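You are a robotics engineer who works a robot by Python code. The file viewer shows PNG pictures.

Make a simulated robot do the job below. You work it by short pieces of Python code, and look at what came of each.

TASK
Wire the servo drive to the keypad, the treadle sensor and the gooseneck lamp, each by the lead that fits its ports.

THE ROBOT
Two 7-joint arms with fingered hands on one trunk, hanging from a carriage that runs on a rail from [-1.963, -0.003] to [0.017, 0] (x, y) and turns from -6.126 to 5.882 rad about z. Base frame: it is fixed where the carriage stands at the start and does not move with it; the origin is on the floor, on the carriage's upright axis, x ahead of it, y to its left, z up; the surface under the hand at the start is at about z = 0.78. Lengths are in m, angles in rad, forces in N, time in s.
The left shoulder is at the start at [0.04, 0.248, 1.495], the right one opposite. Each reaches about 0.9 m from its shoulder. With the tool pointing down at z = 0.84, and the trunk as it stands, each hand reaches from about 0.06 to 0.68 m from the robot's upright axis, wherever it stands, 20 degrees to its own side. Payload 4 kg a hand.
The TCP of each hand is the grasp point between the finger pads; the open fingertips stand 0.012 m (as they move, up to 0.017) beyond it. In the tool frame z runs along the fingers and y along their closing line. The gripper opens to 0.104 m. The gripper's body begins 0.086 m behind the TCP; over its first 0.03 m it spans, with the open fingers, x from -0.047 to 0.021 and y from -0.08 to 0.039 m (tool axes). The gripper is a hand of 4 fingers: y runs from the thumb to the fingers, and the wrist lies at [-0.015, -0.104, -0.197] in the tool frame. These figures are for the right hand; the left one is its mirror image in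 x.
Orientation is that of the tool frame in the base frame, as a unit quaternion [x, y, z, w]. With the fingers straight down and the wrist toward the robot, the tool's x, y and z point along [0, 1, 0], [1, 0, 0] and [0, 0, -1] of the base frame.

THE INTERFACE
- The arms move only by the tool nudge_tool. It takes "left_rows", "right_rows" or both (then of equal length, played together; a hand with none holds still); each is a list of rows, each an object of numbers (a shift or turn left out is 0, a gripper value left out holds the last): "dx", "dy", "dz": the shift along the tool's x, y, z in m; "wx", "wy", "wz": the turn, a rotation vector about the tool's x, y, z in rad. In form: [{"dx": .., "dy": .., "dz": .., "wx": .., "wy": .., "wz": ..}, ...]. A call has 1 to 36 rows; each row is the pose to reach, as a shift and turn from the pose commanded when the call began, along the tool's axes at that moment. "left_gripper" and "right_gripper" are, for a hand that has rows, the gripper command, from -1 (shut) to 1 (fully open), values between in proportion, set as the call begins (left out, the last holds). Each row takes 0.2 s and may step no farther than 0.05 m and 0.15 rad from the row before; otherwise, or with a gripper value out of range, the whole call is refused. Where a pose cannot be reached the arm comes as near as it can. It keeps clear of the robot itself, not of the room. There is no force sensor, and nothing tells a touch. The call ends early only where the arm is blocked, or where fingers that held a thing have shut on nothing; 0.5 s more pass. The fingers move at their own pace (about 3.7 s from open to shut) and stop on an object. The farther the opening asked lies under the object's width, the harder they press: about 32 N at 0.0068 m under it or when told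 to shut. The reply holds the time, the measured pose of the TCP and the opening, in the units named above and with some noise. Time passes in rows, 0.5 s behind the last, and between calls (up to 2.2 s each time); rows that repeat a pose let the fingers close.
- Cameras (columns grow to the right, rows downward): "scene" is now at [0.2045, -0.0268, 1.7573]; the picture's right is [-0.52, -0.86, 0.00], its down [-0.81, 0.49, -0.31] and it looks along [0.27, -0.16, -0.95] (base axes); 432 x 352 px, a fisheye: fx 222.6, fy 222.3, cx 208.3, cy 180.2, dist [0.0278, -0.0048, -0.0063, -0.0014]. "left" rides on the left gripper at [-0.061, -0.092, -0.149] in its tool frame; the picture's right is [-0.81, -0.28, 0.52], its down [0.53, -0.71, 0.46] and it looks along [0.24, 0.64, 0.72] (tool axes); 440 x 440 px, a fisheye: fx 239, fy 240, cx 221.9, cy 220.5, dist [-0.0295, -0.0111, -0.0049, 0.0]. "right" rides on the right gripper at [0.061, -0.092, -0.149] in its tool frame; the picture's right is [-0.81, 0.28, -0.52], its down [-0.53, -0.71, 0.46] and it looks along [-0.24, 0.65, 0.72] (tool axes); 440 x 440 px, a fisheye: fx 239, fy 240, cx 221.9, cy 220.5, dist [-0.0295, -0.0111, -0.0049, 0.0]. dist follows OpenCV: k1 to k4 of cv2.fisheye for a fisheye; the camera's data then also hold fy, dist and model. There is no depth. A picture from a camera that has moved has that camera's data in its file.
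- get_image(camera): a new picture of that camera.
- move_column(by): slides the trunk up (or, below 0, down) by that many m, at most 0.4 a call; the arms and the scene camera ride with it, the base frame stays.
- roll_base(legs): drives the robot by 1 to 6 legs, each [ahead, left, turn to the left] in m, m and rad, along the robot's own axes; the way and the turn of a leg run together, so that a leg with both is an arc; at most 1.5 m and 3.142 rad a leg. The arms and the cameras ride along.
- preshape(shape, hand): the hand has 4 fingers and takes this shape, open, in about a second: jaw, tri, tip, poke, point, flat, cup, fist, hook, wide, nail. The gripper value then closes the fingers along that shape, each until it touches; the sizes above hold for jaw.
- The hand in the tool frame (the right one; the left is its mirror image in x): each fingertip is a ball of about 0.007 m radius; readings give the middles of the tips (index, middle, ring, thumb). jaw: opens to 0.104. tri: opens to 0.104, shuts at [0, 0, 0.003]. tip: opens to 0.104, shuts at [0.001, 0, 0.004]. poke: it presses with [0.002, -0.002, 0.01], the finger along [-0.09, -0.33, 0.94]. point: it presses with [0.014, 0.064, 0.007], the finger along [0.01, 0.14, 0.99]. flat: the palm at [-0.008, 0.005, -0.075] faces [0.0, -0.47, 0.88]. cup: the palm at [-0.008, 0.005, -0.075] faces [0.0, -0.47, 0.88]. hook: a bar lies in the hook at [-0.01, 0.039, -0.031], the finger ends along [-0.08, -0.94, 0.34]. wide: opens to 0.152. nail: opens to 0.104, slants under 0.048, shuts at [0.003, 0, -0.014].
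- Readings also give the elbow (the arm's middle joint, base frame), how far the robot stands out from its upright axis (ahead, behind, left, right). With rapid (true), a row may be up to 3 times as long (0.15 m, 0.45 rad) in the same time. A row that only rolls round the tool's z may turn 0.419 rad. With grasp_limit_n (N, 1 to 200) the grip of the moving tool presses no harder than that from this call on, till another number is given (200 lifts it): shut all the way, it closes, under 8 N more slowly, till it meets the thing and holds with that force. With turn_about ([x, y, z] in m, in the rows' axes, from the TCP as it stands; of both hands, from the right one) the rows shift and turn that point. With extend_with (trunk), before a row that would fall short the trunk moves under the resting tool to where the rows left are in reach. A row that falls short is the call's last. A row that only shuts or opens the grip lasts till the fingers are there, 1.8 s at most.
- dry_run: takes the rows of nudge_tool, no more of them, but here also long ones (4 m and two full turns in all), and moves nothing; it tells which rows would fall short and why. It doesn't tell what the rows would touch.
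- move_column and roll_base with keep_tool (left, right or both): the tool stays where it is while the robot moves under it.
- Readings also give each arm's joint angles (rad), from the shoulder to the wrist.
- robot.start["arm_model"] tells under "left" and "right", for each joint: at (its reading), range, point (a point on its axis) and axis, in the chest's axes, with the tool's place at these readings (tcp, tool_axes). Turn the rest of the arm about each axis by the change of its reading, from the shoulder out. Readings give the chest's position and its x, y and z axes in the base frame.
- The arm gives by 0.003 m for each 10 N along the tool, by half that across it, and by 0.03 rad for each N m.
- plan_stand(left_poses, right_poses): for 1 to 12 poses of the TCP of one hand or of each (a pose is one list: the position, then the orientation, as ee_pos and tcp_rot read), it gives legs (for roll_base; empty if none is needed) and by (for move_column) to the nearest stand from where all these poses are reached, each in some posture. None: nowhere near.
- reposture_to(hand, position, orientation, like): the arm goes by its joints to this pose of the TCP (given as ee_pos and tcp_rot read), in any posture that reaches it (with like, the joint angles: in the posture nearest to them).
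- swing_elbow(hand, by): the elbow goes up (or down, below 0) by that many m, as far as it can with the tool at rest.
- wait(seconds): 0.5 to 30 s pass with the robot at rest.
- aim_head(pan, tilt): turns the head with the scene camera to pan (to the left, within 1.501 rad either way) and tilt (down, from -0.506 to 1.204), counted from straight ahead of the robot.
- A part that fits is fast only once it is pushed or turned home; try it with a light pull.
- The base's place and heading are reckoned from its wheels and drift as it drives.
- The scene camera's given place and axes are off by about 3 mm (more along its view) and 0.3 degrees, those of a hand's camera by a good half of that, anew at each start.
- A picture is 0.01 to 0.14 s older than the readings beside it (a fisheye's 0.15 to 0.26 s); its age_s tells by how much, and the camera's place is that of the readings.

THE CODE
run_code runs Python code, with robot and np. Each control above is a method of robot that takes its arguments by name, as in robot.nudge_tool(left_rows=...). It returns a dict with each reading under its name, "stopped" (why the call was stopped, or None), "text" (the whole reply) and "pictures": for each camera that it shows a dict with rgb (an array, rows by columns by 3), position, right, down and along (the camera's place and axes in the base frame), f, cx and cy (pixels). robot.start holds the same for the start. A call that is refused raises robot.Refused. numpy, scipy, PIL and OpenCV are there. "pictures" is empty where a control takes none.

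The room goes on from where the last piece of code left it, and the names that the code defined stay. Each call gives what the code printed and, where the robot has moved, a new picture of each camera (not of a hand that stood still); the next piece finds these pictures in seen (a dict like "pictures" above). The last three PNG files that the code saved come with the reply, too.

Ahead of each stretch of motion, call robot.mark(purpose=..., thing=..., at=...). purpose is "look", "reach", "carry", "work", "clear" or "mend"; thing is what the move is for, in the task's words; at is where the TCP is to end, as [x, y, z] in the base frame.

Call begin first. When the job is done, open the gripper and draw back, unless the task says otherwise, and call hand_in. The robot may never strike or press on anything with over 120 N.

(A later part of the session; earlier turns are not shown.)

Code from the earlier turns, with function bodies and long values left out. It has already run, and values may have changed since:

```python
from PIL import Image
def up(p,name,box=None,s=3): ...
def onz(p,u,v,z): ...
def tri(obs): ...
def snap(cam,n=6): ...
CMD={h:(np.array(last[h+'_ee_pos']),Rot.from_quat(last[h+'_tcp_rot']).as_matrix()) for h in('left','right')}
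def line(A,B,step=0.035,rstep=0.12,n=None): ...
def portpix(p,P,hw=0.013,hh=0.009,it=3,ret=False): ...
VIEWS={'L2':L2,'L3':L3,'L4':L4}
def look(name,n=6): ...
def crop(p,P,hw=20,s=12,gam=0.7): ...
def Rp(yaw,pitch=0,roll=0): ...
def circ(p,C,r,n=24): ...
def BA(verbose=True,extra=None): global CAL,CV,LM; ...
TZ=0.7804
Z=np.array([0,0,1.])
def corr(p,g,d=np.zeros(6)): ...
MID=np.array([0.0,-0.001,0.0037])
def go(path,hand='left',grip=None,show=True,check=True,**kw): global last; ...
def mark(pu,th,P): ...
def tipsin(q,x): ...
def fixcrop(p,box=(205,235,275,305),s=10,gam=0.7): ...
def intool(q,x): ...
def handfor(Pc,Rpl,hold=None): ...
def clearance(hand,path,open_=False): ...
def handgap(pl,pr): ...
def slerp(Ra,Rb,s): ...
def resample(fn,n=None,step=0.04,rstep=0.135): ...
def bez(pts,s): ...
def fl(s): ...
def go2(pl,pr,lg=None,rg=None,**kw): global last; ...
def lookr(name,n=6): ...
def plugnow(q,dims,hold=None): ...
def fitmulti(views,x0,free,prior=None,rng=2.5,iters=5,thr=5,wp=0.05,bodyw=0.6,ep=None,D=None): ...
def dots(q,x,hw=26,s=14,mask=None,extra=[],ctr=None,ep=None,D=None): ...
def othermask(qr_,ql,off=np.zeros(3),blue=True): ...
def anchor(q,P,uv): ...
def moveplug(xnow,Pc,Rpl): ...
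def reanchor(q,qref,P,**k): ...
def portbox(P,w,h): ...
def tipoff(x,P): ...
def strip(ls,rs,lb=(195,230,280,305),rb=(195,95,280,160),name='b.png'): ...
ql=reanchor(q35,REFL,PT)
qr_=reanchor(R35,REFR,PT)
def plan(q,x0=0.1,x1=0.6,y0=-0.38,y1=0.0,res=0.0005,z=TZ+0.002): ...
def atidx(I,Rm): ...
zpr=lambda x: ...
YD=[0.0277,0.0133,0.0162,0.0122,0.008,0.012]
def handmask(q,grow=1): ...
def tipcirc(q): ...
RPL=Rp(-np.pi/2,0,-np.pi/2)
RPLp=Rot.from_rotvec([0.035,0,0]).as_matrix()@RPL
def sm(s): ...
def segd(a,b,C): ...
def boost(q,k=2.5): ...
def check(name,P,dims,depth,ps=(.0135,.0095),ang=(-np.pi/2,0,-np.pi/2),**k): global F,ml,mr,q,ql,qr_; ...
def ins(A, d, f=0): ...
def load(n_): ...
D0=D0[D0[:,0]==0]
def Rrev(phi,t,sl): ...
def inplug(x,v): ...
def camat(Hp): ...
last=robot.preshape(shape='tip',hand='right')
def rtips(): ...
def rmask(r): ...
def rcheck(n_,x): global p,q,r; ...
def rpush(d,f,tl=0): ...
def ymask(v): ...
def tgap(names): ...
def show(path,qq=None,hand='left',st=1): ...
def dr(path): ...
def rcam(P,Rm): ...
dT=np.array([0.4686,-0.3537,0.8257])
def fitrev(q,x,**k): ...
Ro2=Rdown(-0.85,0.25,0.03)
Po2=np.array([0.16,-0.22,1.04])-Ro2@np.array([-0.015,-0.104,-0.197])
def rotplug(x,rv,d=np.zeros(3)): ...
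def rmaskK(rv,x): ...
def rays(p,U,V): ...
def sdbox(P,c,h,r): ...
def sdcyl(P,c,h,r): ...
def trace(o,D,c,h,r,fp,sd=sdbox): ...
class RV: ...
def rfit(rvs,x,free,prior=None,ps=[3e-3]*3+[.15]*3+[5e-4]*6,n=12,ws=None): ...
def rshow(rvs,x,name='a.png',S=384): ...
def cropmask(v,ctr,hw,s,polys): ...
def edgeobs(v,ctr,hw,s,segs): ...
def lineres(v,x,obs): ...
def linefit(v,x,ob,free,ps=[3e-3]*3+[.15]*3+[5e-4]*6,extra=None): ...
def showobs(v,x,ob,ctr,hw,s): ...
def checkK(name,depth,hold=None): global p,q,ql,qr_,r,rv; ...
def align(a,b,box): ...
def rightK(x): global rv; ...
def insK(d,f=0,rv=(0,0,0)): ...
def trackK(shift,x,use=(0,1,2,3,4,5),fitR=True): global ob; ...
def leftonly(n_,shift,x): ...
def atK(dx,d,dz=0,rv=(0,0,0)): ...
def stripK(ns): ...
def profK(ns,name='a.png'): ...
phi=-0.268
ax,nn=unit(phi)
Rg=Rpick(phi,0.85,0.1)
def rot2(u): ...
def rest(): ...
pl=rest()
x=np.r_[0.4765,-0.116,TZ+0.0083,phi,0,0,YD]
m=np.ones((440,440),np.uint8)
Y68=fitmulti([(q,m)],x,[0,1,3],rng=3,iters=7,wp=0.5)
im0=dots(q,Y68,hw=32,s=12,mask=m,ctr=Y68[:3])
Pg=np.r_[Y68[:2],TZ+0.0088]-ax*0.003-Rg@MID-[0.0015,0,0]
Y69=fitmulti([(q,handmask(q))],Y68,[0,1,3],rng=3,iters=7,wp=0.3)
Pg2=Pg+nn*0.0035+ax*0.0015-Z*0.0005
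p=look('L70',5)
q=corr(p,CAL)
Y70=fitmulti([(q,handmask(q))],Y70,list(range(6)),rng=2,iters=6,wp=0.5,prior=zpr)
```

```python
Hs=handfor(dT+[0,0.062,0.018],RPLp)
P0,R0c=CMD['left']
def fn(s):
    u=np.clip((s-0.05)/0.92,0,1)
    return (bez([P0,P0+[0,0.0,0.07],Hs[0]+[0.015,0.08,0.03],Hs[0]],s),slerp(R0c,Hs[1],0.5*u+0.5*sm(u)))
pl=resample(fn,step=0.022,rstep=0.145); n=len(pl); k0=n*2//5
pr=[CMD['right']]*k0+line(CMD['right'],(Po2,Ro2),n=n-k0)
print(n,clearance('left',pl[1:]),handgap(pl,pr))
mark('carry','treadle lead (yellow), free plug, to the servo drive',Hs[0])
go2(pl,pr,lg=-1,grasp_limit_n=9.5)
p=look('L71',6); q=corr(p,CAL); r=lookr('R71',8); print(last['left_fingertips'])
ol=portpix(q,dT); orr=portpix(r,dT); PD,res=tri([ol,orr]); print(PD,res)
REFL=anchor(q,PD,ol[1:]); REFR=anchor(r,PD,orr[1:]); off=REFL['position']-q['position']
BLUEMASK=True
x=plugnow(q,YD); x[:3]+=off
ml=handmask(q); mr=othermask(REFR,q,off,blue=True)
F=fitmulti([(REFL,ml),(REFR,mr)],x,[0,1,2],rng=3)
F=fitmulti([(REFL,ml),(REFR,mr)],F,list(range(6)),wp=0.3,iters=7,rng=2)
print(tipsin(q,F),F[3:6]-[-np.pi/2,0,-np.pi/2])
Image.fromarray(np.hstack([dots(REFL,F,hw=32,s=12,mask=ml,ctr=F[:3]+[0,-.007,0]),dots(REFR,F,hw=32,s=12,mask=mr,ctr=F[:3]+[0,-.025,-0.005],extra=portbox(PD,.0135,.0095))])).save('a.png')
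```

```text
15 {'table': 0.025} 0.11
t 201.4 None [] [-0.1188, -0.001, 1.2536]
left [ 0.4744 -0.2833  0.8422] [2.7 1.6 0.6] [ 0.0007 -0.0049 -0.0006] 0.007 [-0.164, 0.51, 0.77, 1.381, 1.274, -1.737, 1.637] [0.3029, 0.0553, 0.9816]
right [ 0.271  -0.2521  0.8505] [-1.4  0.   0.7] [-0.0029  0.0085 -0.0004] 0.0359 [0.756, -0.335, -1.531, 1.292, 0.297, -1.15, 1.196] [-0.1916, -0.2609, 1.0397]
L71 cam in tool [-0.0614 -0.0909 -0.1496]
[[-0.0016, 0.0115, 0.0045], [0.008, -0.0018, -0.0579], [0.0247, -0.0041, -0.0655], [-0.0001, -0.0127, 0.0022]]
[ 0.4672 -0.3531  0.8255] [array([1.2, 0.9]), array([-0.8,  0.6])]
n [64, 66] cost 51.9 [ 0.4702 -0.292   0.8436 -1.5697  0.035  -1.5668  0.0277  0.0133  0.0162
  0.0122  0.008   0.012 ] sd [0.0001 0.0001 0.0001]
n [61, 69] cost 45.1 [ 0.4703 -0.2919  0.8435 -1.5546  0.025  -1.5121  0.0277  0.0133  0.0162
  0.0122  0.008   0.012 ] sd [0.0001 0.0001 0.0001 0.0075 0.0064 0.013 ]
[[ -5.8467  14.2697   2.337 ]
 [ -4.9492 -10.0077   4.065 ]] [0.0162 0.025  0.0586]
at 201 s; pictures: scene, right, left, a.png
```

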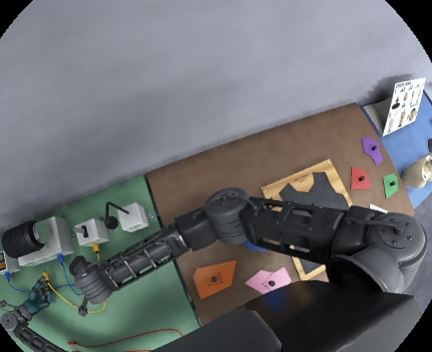

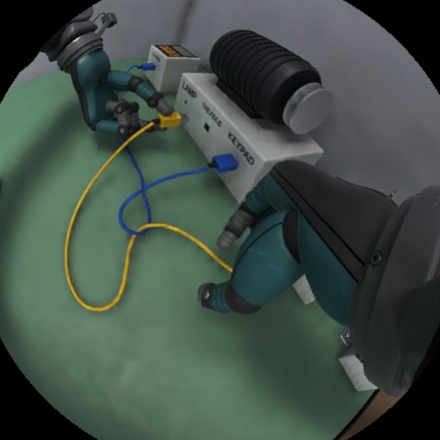

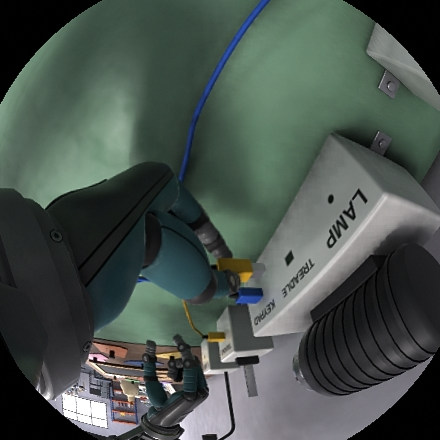

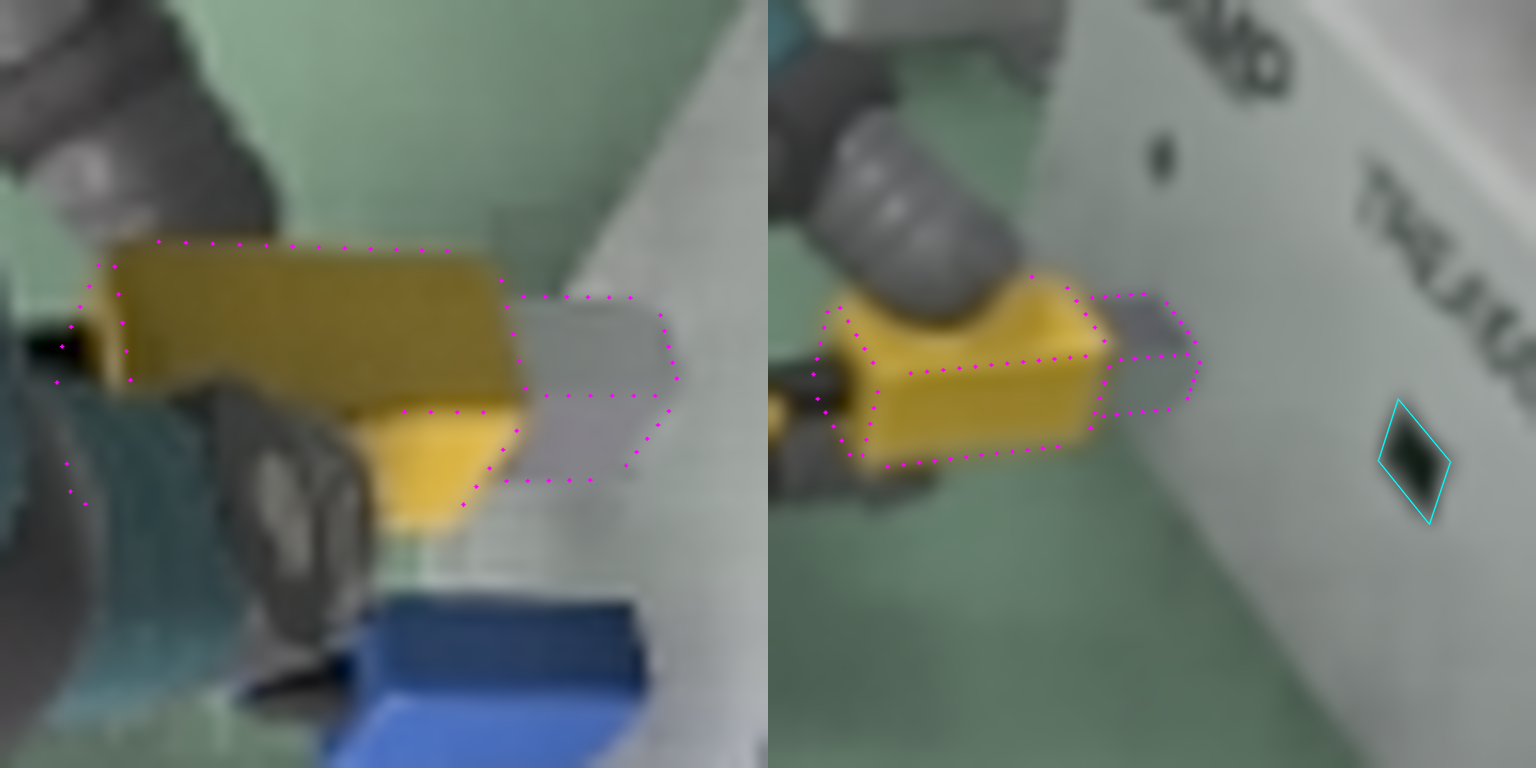

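```python
Fq=F.copy(); Fq[:3]-=off; HOLD=intool(q,Fq)
Rt_=Rp(-np.pi/2,0.025,-np.pi/2+0.01)
H=moveplug(F,PD+[0,0.004,0]-Rt_[:,0]*(YD[0]/2+YD[3]),Rt_)
cl=clearance('left',[H,(H[0]+[0,-0.016,0],H[1])]); print(cl); assert cl['table']>0.004
P0,R0c=CMD['left']
path=[(bez([P0,H[0]+[0,0.012,0.002],H[0]],s),slerp(R0c,H[1],min(1,s*1.3))) for s in (0.35,0.7,1.0)]
mark('carry','treadle lead (yellow), free plug, to the servo drive',H[0])
go(path)
F,F2=check('72',PD,YD,-0.004,hw=0.03); load('L72')
```

```text
{'drive': 0.01, 'motor': 0.039, 'table': 0.007}
t 202.4 stopped None pos [ 0.4703 -0.317   0.8237] err mm [ 1.6 -0.9 -0.3] rot err [-0.0001 -0.0032  0.0003] open 0.007 
 q [-0.056, 0.525, 0.682, 1.243, 1.258, -1.714, 1.616] elbow [0.31, 0.024, 0.9806] chest [-0.1187, -0.0011, 1.2535] tips [-0.0016, 0.0115, 0.0045] [-0.0001, -0.0127, 0.0022]
L72 cam in tool [-0.0606 -0.0905 -0.1482]
label match 0.953
label match 0.943
n [61, 64] cost 61.8 [ 0.4649 -0.3214  0.8254 -1.5708  0.     -1.5708  0.0277  0.0133  0.0162
  0.0122  0.008   0.012 ] sd [0.0001 0.0001 0.0001]
n [61, 66] cost 53.7 [ 0.465  -0.3213  0.8258 -1.5718  0.0249 -1.5383  0.0277  0.0133  0.0162
  0.0122  0.008   0.012 ] sd [0.0001 0.0001 0.0001 0.0082 0.0063 0.0128]
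tip-port mm [-2.32  5.67 -0.09] [-2.27  5.73 -0.4 ] angles [-0.001  0.025  0.033] TCP by label [-0.7  1.2 -0.5]
L72 [ 0.4687 -0.3161  0.824 ] lag [ 0.9 -0.7 -1.3] fk [ 0.1 -0.4 -1. ] chest y -0.0011 [[-1.6, 11.5, 4.5], [-0.1, -12.7, 2.2]]
at 202 s; pictures: scene, left, a.png
```

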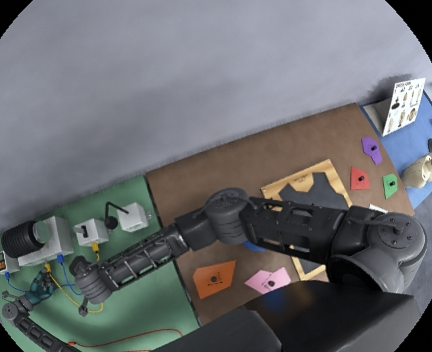

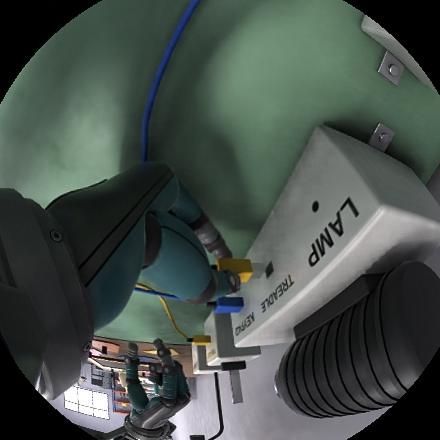

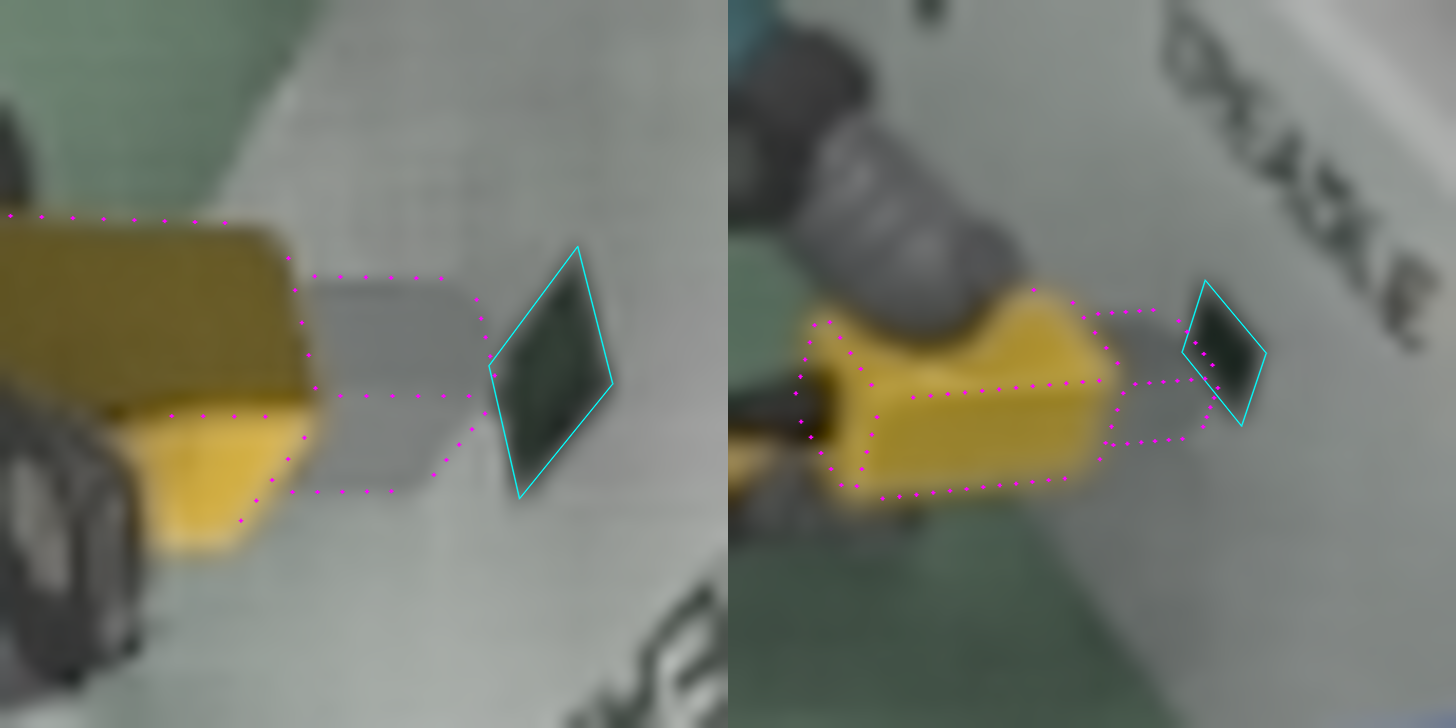

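```python
A=(CMD['left'][0]+[0.0022,-0.0057,0.0003],CMD['left'][1])
mark('work','treadle lead (yellow), plug into the servo drive',atK(0,12)[0])
go([atK(0,-3),atK(0,-1),atK(0,1.5),atK(-0.3,4.5,0.3),atK(-0.7,8,0.6,(0.005,0,0))])
F,F2=check('73',PD,YD,0.0035,hw=0.03); load('L73')
```

```text
t 203.9 stopped None pos [ 0.4717 -0.3304  0.8251] err mm [ 1.5 -0.6  0.2] rot err [ 0.0032 -0.0049 -0.0013] open 0.0056 
 q [-0.014, 0.539, 0.654, 1.211, 1.246, -1.709, 1.625] elbow [0.317, 0.0108, 0.9838] chest [-0.1184, 0.0001, 1.2558] tips [-0.0019, 0.0119, 0.0051] [0.0019, -0.0121, 0.003]
L73 cam in tool [-0.0613 -0.0915 -0.1505]
label match 0.897
label match 0.946
n [25, 51] cost 35.1 [ 0.4652 -0.3267  0.8257 -1.5708  0.     -1.5708  0.0277  0.0133  0.0162
  0.0122  0.008   0.012 ] sd [0.0001 0.0002 0.0001]
n [35, 55] cost 26.0 [ 0.4664 -0.3267  0.825  -1.6607 -0.018  -1.5422  0.0277  0.0133  0.0162
  0.0122  0.008   0.012 ] sd [0.0002 0.0001 0.0001 0.0108 0.0077 0.0164]
tip-port mm [-2.05  0.36  0.16] [-3.15  0.49 -0.08] angles [-0.09  -0.018  0.029] TCP by label [2.1 0.1 0.8]
L73 [ 0.4702 -0.3298  0.8249] lag [ 2.5  0.2 -0. ] fk [ 1.1 -0.5  0.1] chest y 0.0001 [[-1.9, 11.9, 5.1], [1.9, -12.1, 3.0]]
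at 212 s; pictures: scene, left, a.png
```

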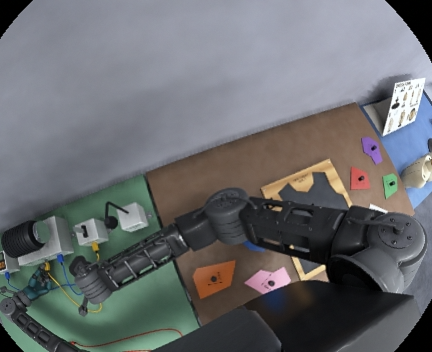

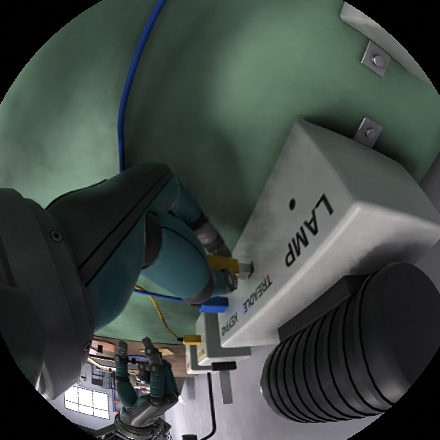

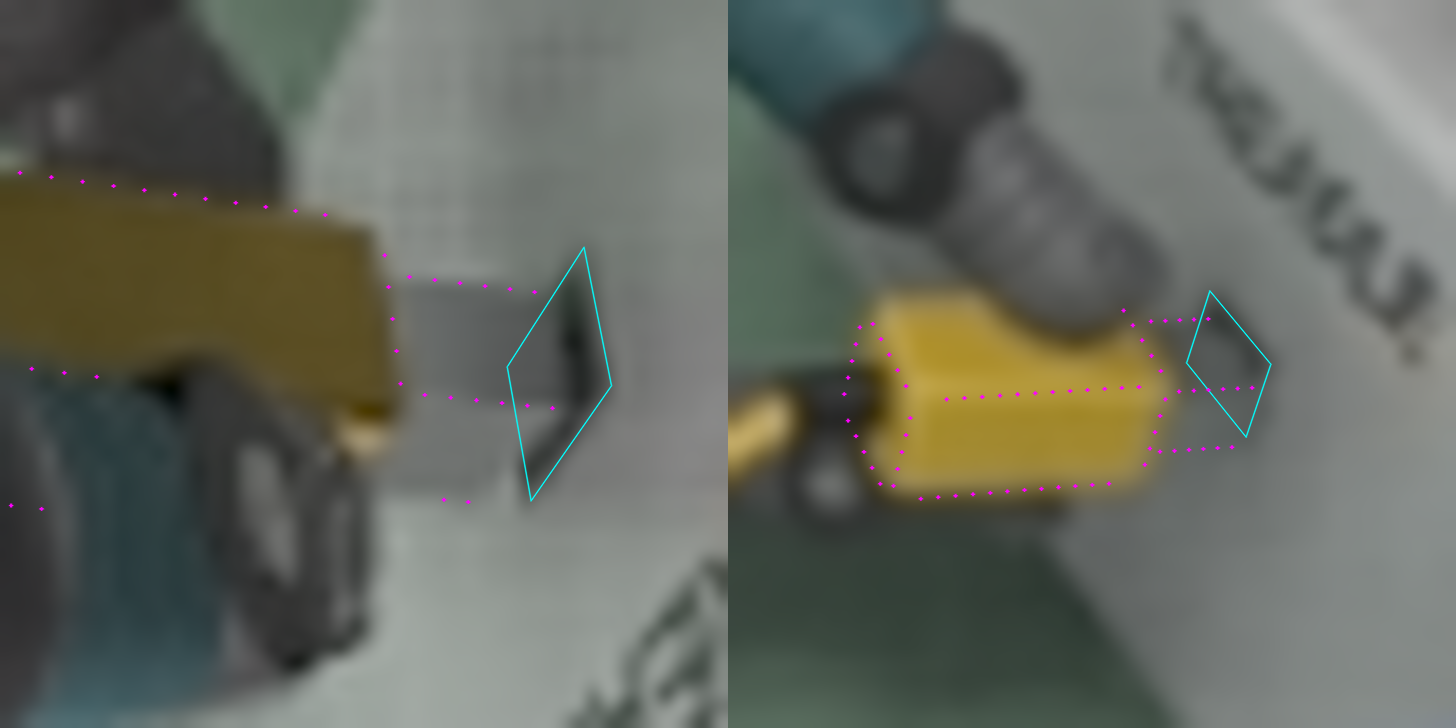

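```python
def tin(name,Fx):
    v0=corr(VIEWS[name],CAL); v=reanchor(v0,REFL,PD,hw=0.03); v['T']=v0['T']+v['position']-v0['position']; print(tipsin(v,Fx).round(1).tolist(),intool(v,Fx)); return v
F73=fitmulti([(ql,ml),(qr_,mr)],F2,list(range(6)),wp=0.2,rng=2,iters=7); print(tipoff(F73,PD))
v73=tin('L73',F73); v72=tin('L72',np.r_[0.465,-0.3213,0.8258,-1.5718,0.0249,-1.5383,YD])
Image.fromarray(np.hstack([dots(v73,F73,hw=36,s=10,ctr=F73[:3]+[0,-.005,0],extra=tipcirc(v73)),dots(qr_,F73,hw=24,s=15,ctr=F73[:3]+[0,-.005,0],extra=sum((circ(qr_,v73['T']+v73['Rt']@v73['tips'][i],0.007) for i in(0,3)),[]))])).save('a.png')
strip(['L71','L72','L73'],['R71','R72','R73'],rb=(140,90,225,155))
```

```text
n [44, 64] cost 47.4 [ 0.4665 -0.3279  0.8248 -1.6361 -0.0416 -1.5315  0.0277  0.0133  0.0162
  0.0122  0.008   0.012 ] sd [0.0002 0.0001 0.0001 0.0105 0.0071 0.0153]
[-2.44 -0.81  0.41]
label match 0.897
[[3.9, 11.9, 3.1], [5.2, -12.4, 3.7]] (array([0.0053, 0.0015, 0.0027]), array([[-0.6051, -0.2094, -0.7681],
       [-0.2193,  0.9713, -0.092 ],
       [ 0.7654,  0.1128, -0.6337]]))
label match 0.953
[[-3.7, 14.4, 0.2], [-2.7, -9.8, 2.5]] (array([-0.0016, -0.0032,  0.0065]), array([[-0.6639, -0.1585, -0.7308],
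       [-0.1502,  0.9856, -0.0773],
       [ 0.7326,  0.0585, -0.6782]]))
at 212 s; pictures: a.png, b.png
```

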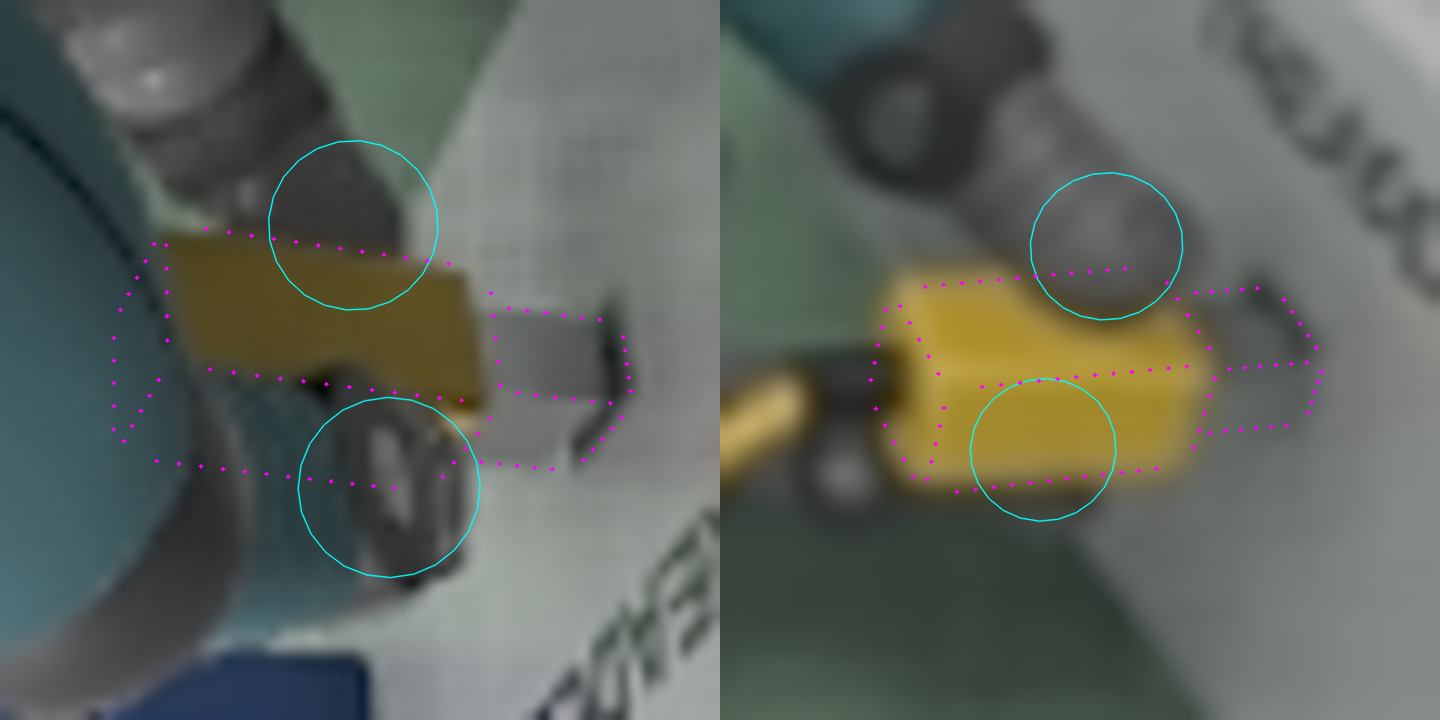

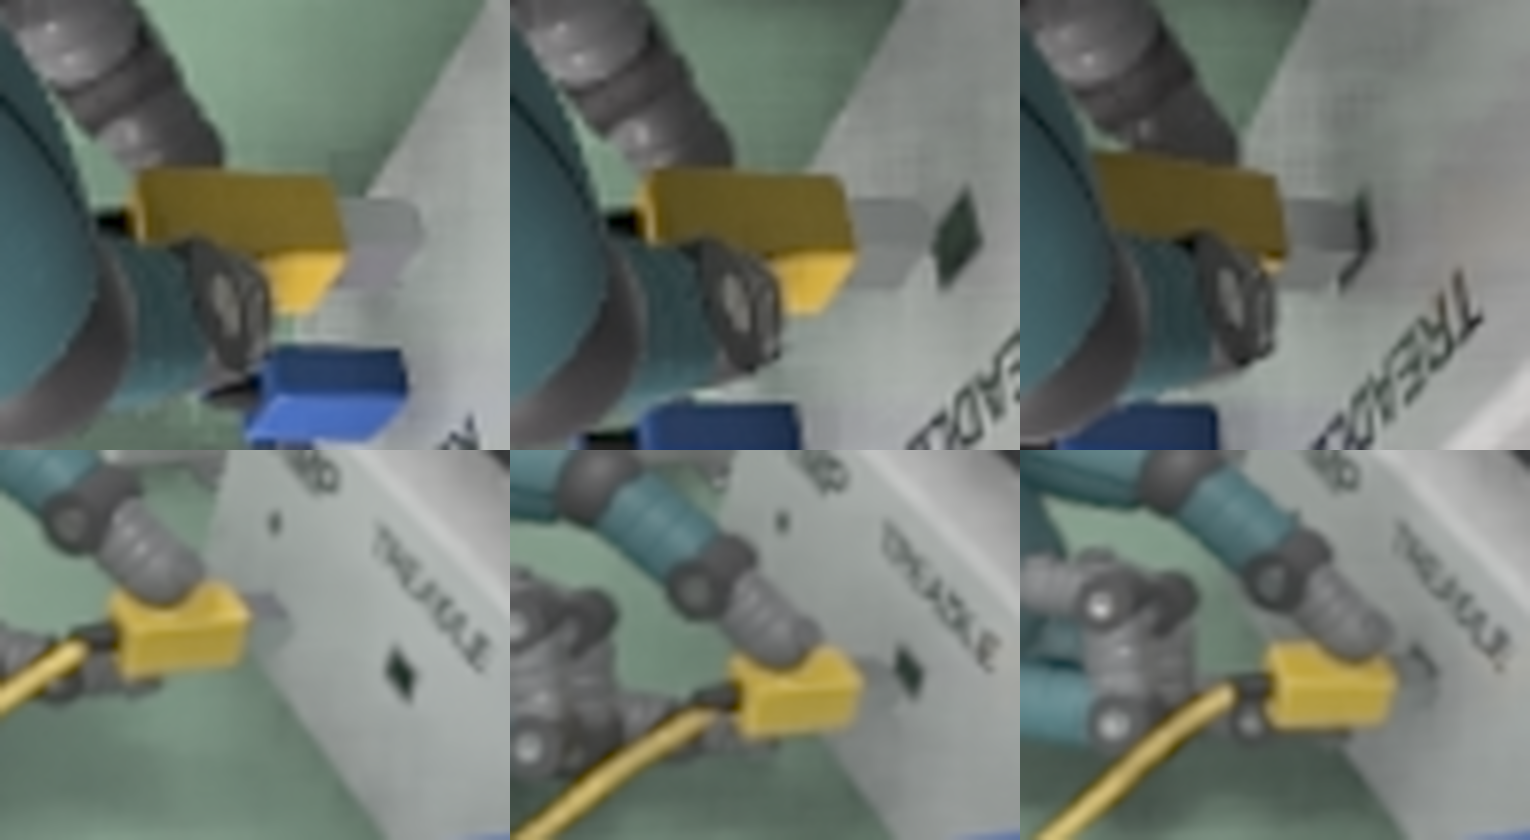

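```python
F73=F2.copy(); HOLD=intool(v73,F73)
Rt_=Rp(-np.pi/2,0.015,-np.pi/2+0.015)
H=moveplug(F73,PD+[0,0.0028,0]-Rt_[:,0]*(YD[0]/2+YD[3]),Rt_); print((H[0]-CMD['left'][0])*1000,clearance('left',[H]))
mark('mend','treadle lead (yellow), plug at the servo drive',H[0])
go([(CMD['left'][0]+[0,0.002,0],slerp(CMD['left'][1],H[1],0.3)),H])
F,F2=check('74',PD,YD,-0.0028,hw=0.03); load('L74')
```

```text
[1.0705 2.9351 0.7699] {'drive': 0.015, 'motor': 0.043, 'table': 0.009}
t 213.6 stopped None pos [ 0.4728 -0.329   0.8261] err mm [ 1.5 -2.1  0.4] rot err [ 0.0004 -0.0023 -0.0041] open 0.0056 
 q [-0.051, 0.506, 0.688, 1.279, 1.232, -1.682, 1.724] elbow [0.3043, 0.0195, 0.9806] chest [-0.1195, -0.0002, 1.2546] tips [-0.0019, 0.0119, 0.0051] [0.0019, -0.0105, 0.0023]
L74 cam in tool [-0.0612 -0.0909 -0.1506]
label match 0.915
label match 0.921
n [37, 60] cost 43.4 [ 0.4674 -0.3261  0.8256 -1.5708  0.     -1.5708  0.0277  0.0133  0.0162
  0.0122  0.008   0.012 ] sd [0.0001 0.0002 0.0001]
n [36, 61] cost 31.1 [ 0.4673 -0.3261  0.8258 -1.5977  0.0315 -1.5837  0.0277  0.0133  0.0162
  0.0122  0.008   0.012 ] sd [0.0002 0.0002 0.0001 0.0095 0.0068 0.0164]
tip-port mm [0.14 0.9  0.14] [-0.67  0.95 -0.53] angles [-0.027  0.032 -0.013] TCP by label [ 2.  -1.3  0.7]
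L74 [ 0.4713 -0.3269  0.8257] lag [ 2.5 -1.5 -0.1] fk [ 1.9 -1.2 -0.6] chest y -0.0002 [[-1.9, 11.9, 5.1], [1.9, -10.5, 2.3]]
at 221 s; pictures: scene, left, a.png
```

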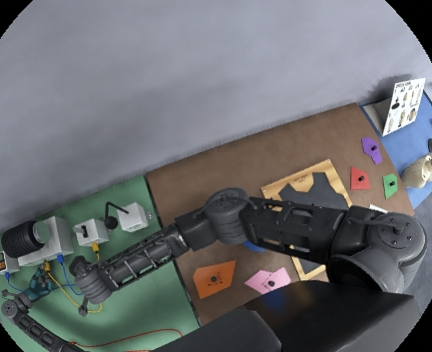

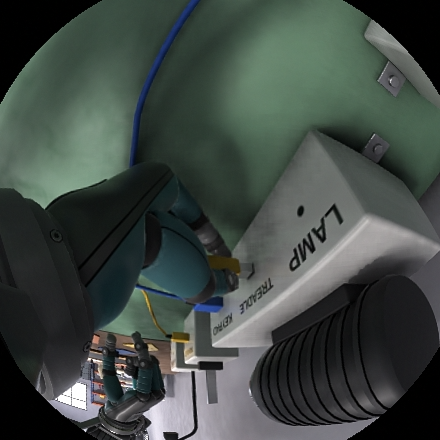

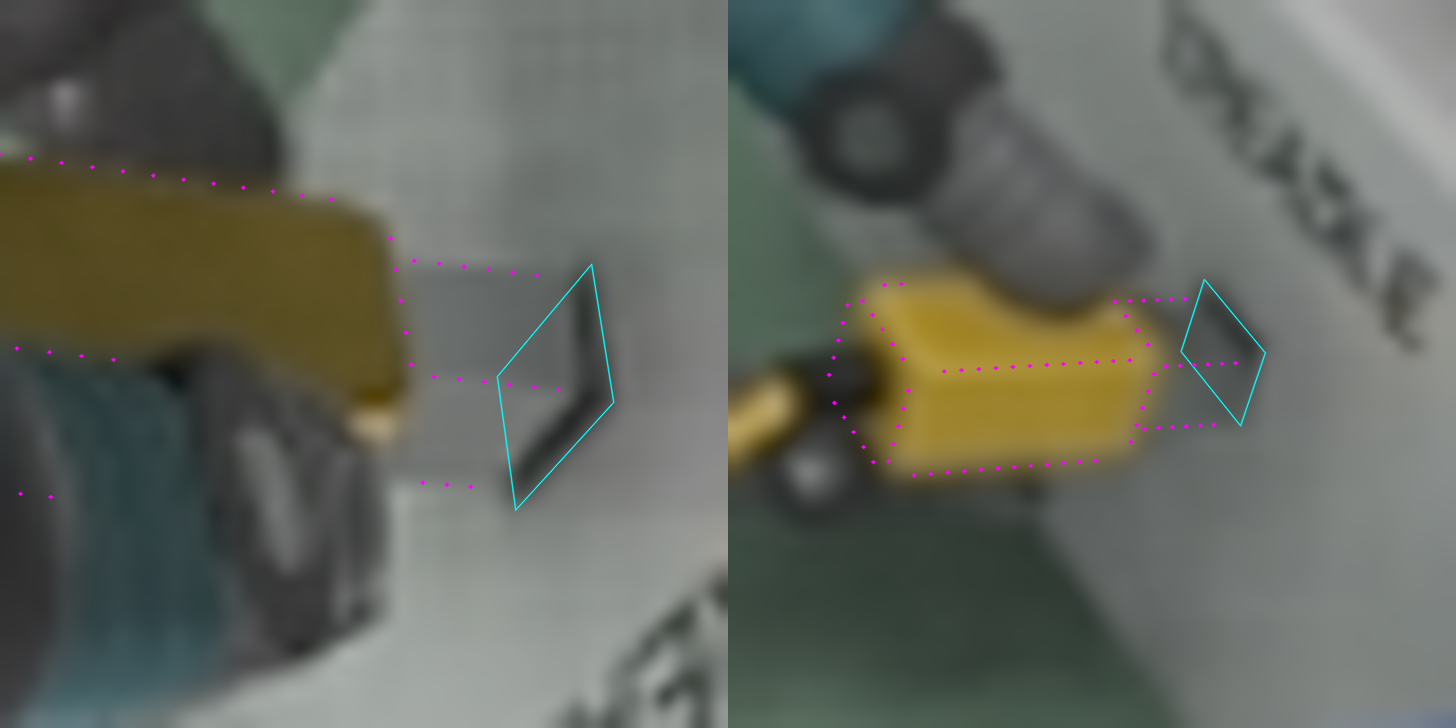

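```python
A=(CMD['left'][0]+[0.0004,-0.0009,0.0003],CMD['left'][1])
mark('work','treadle lead (yellow), plug into the servo drive',atK(0,12)[0])
go([atK(0,0.5),atK(-0.2,3.5,0.2)])
F,F2=check('75',PD,YD,0.0012,hw=0.03); load('L75'); v=tin('L75',F2)
```

```text
t 222.8 stopped None pos [ 0.4729 -0.3308  0.8264] err mm [1.4 0.5 0.2] rot err [ 0.0006 -0.0021 -0.005 ] open 0.0056 
 q [-0.042, 0.508, 0.682, 1.276, 1.23, -1.682, 1.728] elbow [0.3054, 0.0162, 0.9795] chest [-0.1193, 0.0002, 1.2546] tips [-0.0019, 0.0119, 0.0051] [0.0019, -0.0105, 0.0023]
L75 cam in tool [-0.0612 -0.0913 -0.1497]
label match 0.892
label match 0.94
n [34, 52] cost 29.8 [ 0.4675 -0.3286  0.8264 -1.5708  0.     -1.5708  0.0277  0.0133  0.0162
  0.0122  0.008   0.012 ] sd [0.0001 0.0002 0.0001]
n [34, 55] cost 29.9 [ 0.4674 -0.3285  0.8266 -1.5929  0.0314 -1.6014  0.0277  0.0133  0.0162
  0.0122  0.008   0.012 ] sd [0.0002 0.0002 0.0001 0.0102 0.0073 0.0187]
tip-port mm [ 0.32 -1.57  0.87] [-0.39 -1.45  0.26] angles [-0.022  0.031 -0.031] TCP by label [1.6 0.3 0.7]
L75 [ 0.4715 -0.3313  0.8262] lag [ 1.9  0.7 -0.1] fk [ 1.5 -0.5  0.4] chest y 0.0002 [[-1.9, 11.9, 5.1], [1.9, -10.5, 2.3]]
label match 0.892
[[5.4, 12.0, 3.7], [4.9, -10.9, 3.4]] (array([0.0059, 0.0012, 0.0016]), array([[-0.5778, -0.1406, -0.804 ],
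       [-0.1722,  0.9839, -0.0483],
       [ 0.7978,  0.1106, -0.5927]]))
at 231 s; pictures: scene, a.png
```

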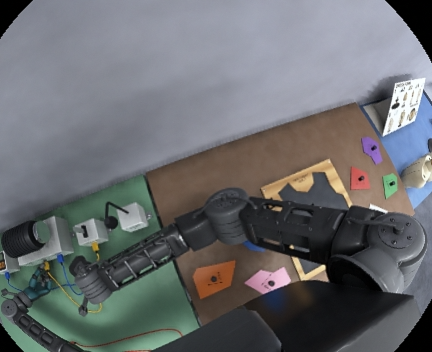

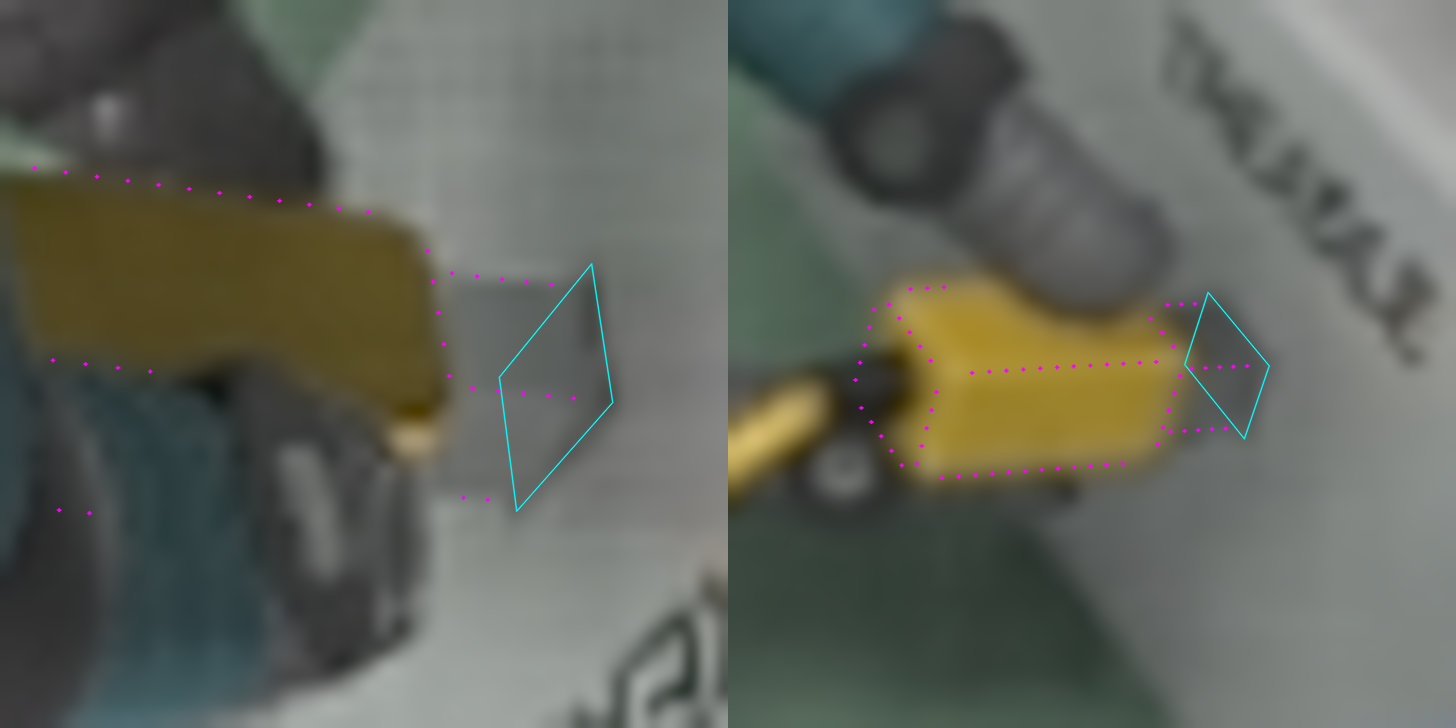

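```python
go([atK(-0.3,6,0.2),atK(-0.5,9,0.4),atK(-0.7,12,0.7)],grip=-1,grasp_limit_n=14)
F,F2=check('76',PD,YD,0.007,hw=0.03); load('L76'); v=tin('L76',F2)
strip(['L74','L75','L76'],['R74','R75','R76'],rb=(140,90,225,155))
```

```text
t 234.9 stopped None pos [ 0.474  -0.3363  0.8274] err mm [3.  3.5 0.7] rot err [ 0.0063  0.0018 -0.0043] open 0.0039 
 q [-0.023, 0.511, 0.668, 1.262, 1.225, -1.681, 1.738] elbow [0.3069, 0.0113, 0.9807] chest [-0.1187, 0.0013, 1.2545] tips [-0.0121, 0.0032, 0.0033] [0.0025, -0.0074, 0.0021]
L76 cam in tool [-0.0627 -0.091  -0.1475]
label match 0.804
label match 0.932
n [11, 27] cost 25.3 [ 0.4689 -0.3333  0.8227 -1.5708  0.     -1.5708  0.0277  0.0133  0.0162
  0.0122  0.008   0.012 ] sd [0.0003 0.0002 0.0002]
n [18, 29] cost 15.4 [ 0.4695 -0.3328  0.8217 -1.6005 -0.0343 -1.6248  0.0277  0.0133  0.0162
  0.0122  0.008   0.012 ] sd [0.0002 0.0002 0.0002 0.0179 0.0132 0.0248]
tip-port mm [ 1.63 -6.28 -2.84] [ 1.51 -5.75 -2.87] angles [-0.03  -0.034 -0.054] TCP by label [3.6 1.  0.1]
L76 [ 0.471  -0.3398  0.8267] lag [ 3.8  1.4 -0.6] fk [ 1.2  1.3 -0.2] chest y 0.0013 [[-12.1, 3.2, 3.3], [2.5, -7.4, 2.1]]
label match 0.804
[[14.6, 0.5, 12.8], [8.0, -12.3, 1.9]] (array([ 0.0065,  0.0065, -0.001 ]), array([[-0.5562, -0.1606, -0.8154],
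       [-0.2395,  0.9705, -0.0278],
       [ 0.7958,  0.1798, -0.5783]]))
at 236 s; pictures: scene, left, a.png, b.png
```

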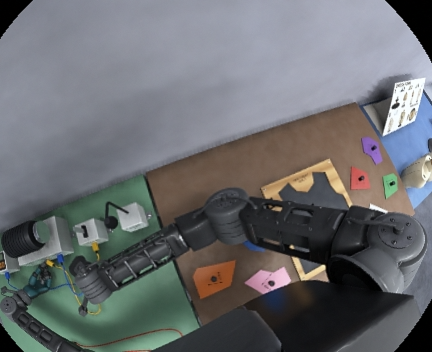

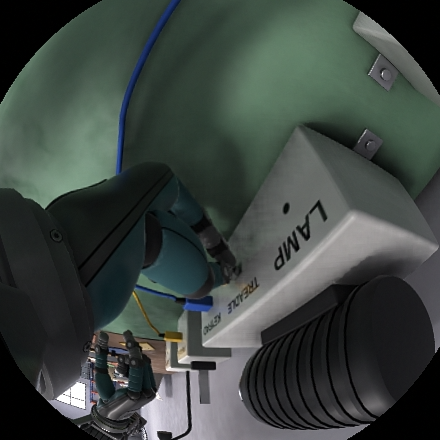

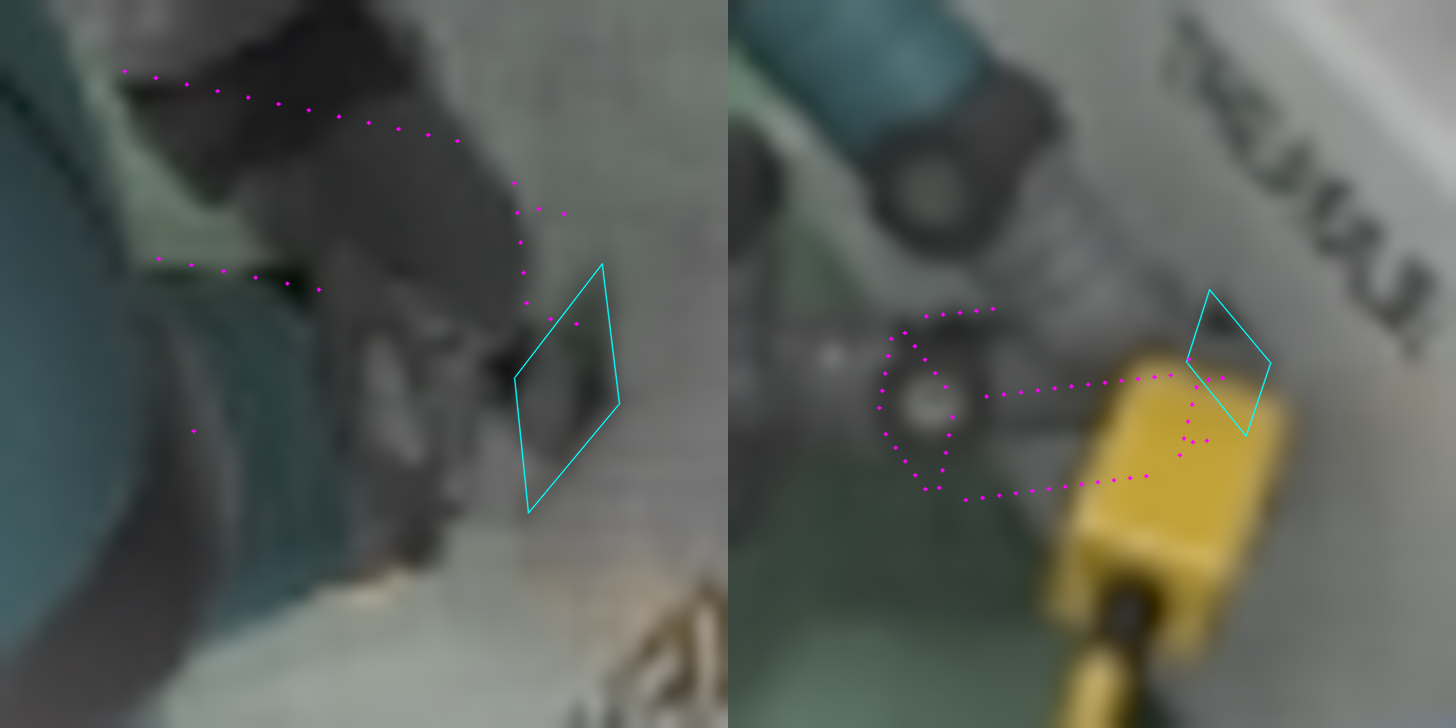

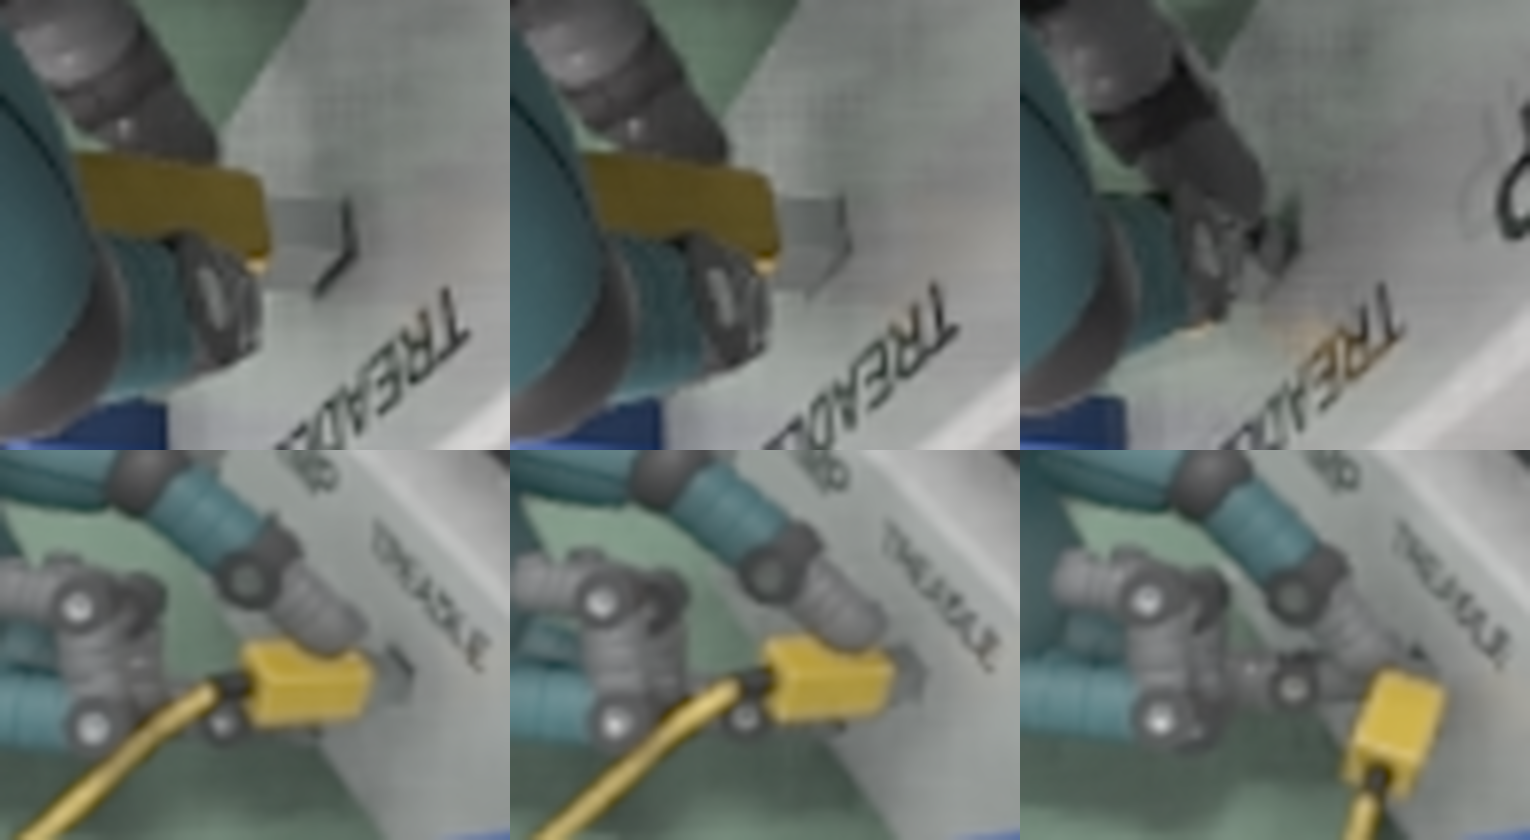

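```python
p=look('L77',6); q=corr(p,CAL); r=lookr('R77',8); s=snap('scene',4)
ql=reanchor(q,REFL,PD,hw=0.03); qr_=reanchor(r,REFR,PD,hw=0.03); ql['T']=q['T']+ql['position']-q['position']
Image.fromarray(np.hstack([fixcrop(p,(180,225,270,315),8,0.5),fixcrop(r,(160,95,250,185),8,0.55)])).save('a.png')
up(r,'b.png',box=(30,30,330,330),s=3)
c=onz(qr_,205,136,0.826); print(c)
best_=None
for yaw in(-0.7,-0.45):
  for roll in(-1.2,-1.57,-1.9):
    x=np.r_[c,yaw,0,roll,YD]; X=fitmulti([(qr_,None)],x,[0,1,3,4,5],rng=3,iters=8,wp=0.1,D=D0)
Image.fromarray(np.hstack([dots(qr_,X,hw=24,s=15,ctr=X[:3],extra=portbox(PD,.0135,.0095)),dots(ql,X,hw=36,s=10,ctr=PD+[0,.01,0],extra=portbox(PD,.0135,.0095)+tipcirc(ql))])).save('c.png')
```

```text
L77 cam in tool [-0.0627 -0.0911 -0.1474]
label match 0.838
label match 0.933
[ 0.4454 -0.3393  0.826 ]
n [65] cost 8.1 [ 0.4505 -0.3383  0.826  -0.6651  0.3247 -1.4686  0.0277  0.0133  0.0162
  0.0122  0.008   0.012 ] sd [0.0004 0.0003 0.0173 0.0212 0.0577]
n [64] cost 9.4 [ 0.4501 -0.3383  0.826  -0.697   0.336  -1.525   0.0277  0.0133  0.0162
  0.0122  0.008   0.012 ] sd [0.0003 0.0003 0.0102 0.0208 0.0102]
n [66] cost 19.5 [ 0.444  -0.3334  0.826  -0.7088 -0.1485 -1.5385  0.0277  0.0133  0.0162
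  0.0122  0.008   0.012 ] sd [0.0003 0.0003 0.0123 0.0221 0.0203]
n [65] cost 18.8 [ 0.4438 -0.333   0.826  -0.6855 -0.1515 -1.5061  0.0277  0.0133  0.0162
  0.0122  0.008   0.012 ] sd [0.0003 0.0003 0.0102 0.0226 0.0132]
n [65] cost 19.1 [ 0.4439 -0.333   0.826  -0.6995 -0.1497 -1.4888  0.0277  0.0133  0.0162
  0.0122  0.008   0.012 ] sd [0.0003 0.0002 0.0093 0.0219 0.0324]
n [65] cost 18.1 [ 0.4439 -0.3333  0.826  -0.7103 -0.1509 -1.538   0.0277  0.0133  0.0162
  0.0122  0.008   0.012 ] sd [0.0003 0.0003 0.0121 0.0222 0.0201]
at 236 s; pictures: a.png, b.png, c.png
```

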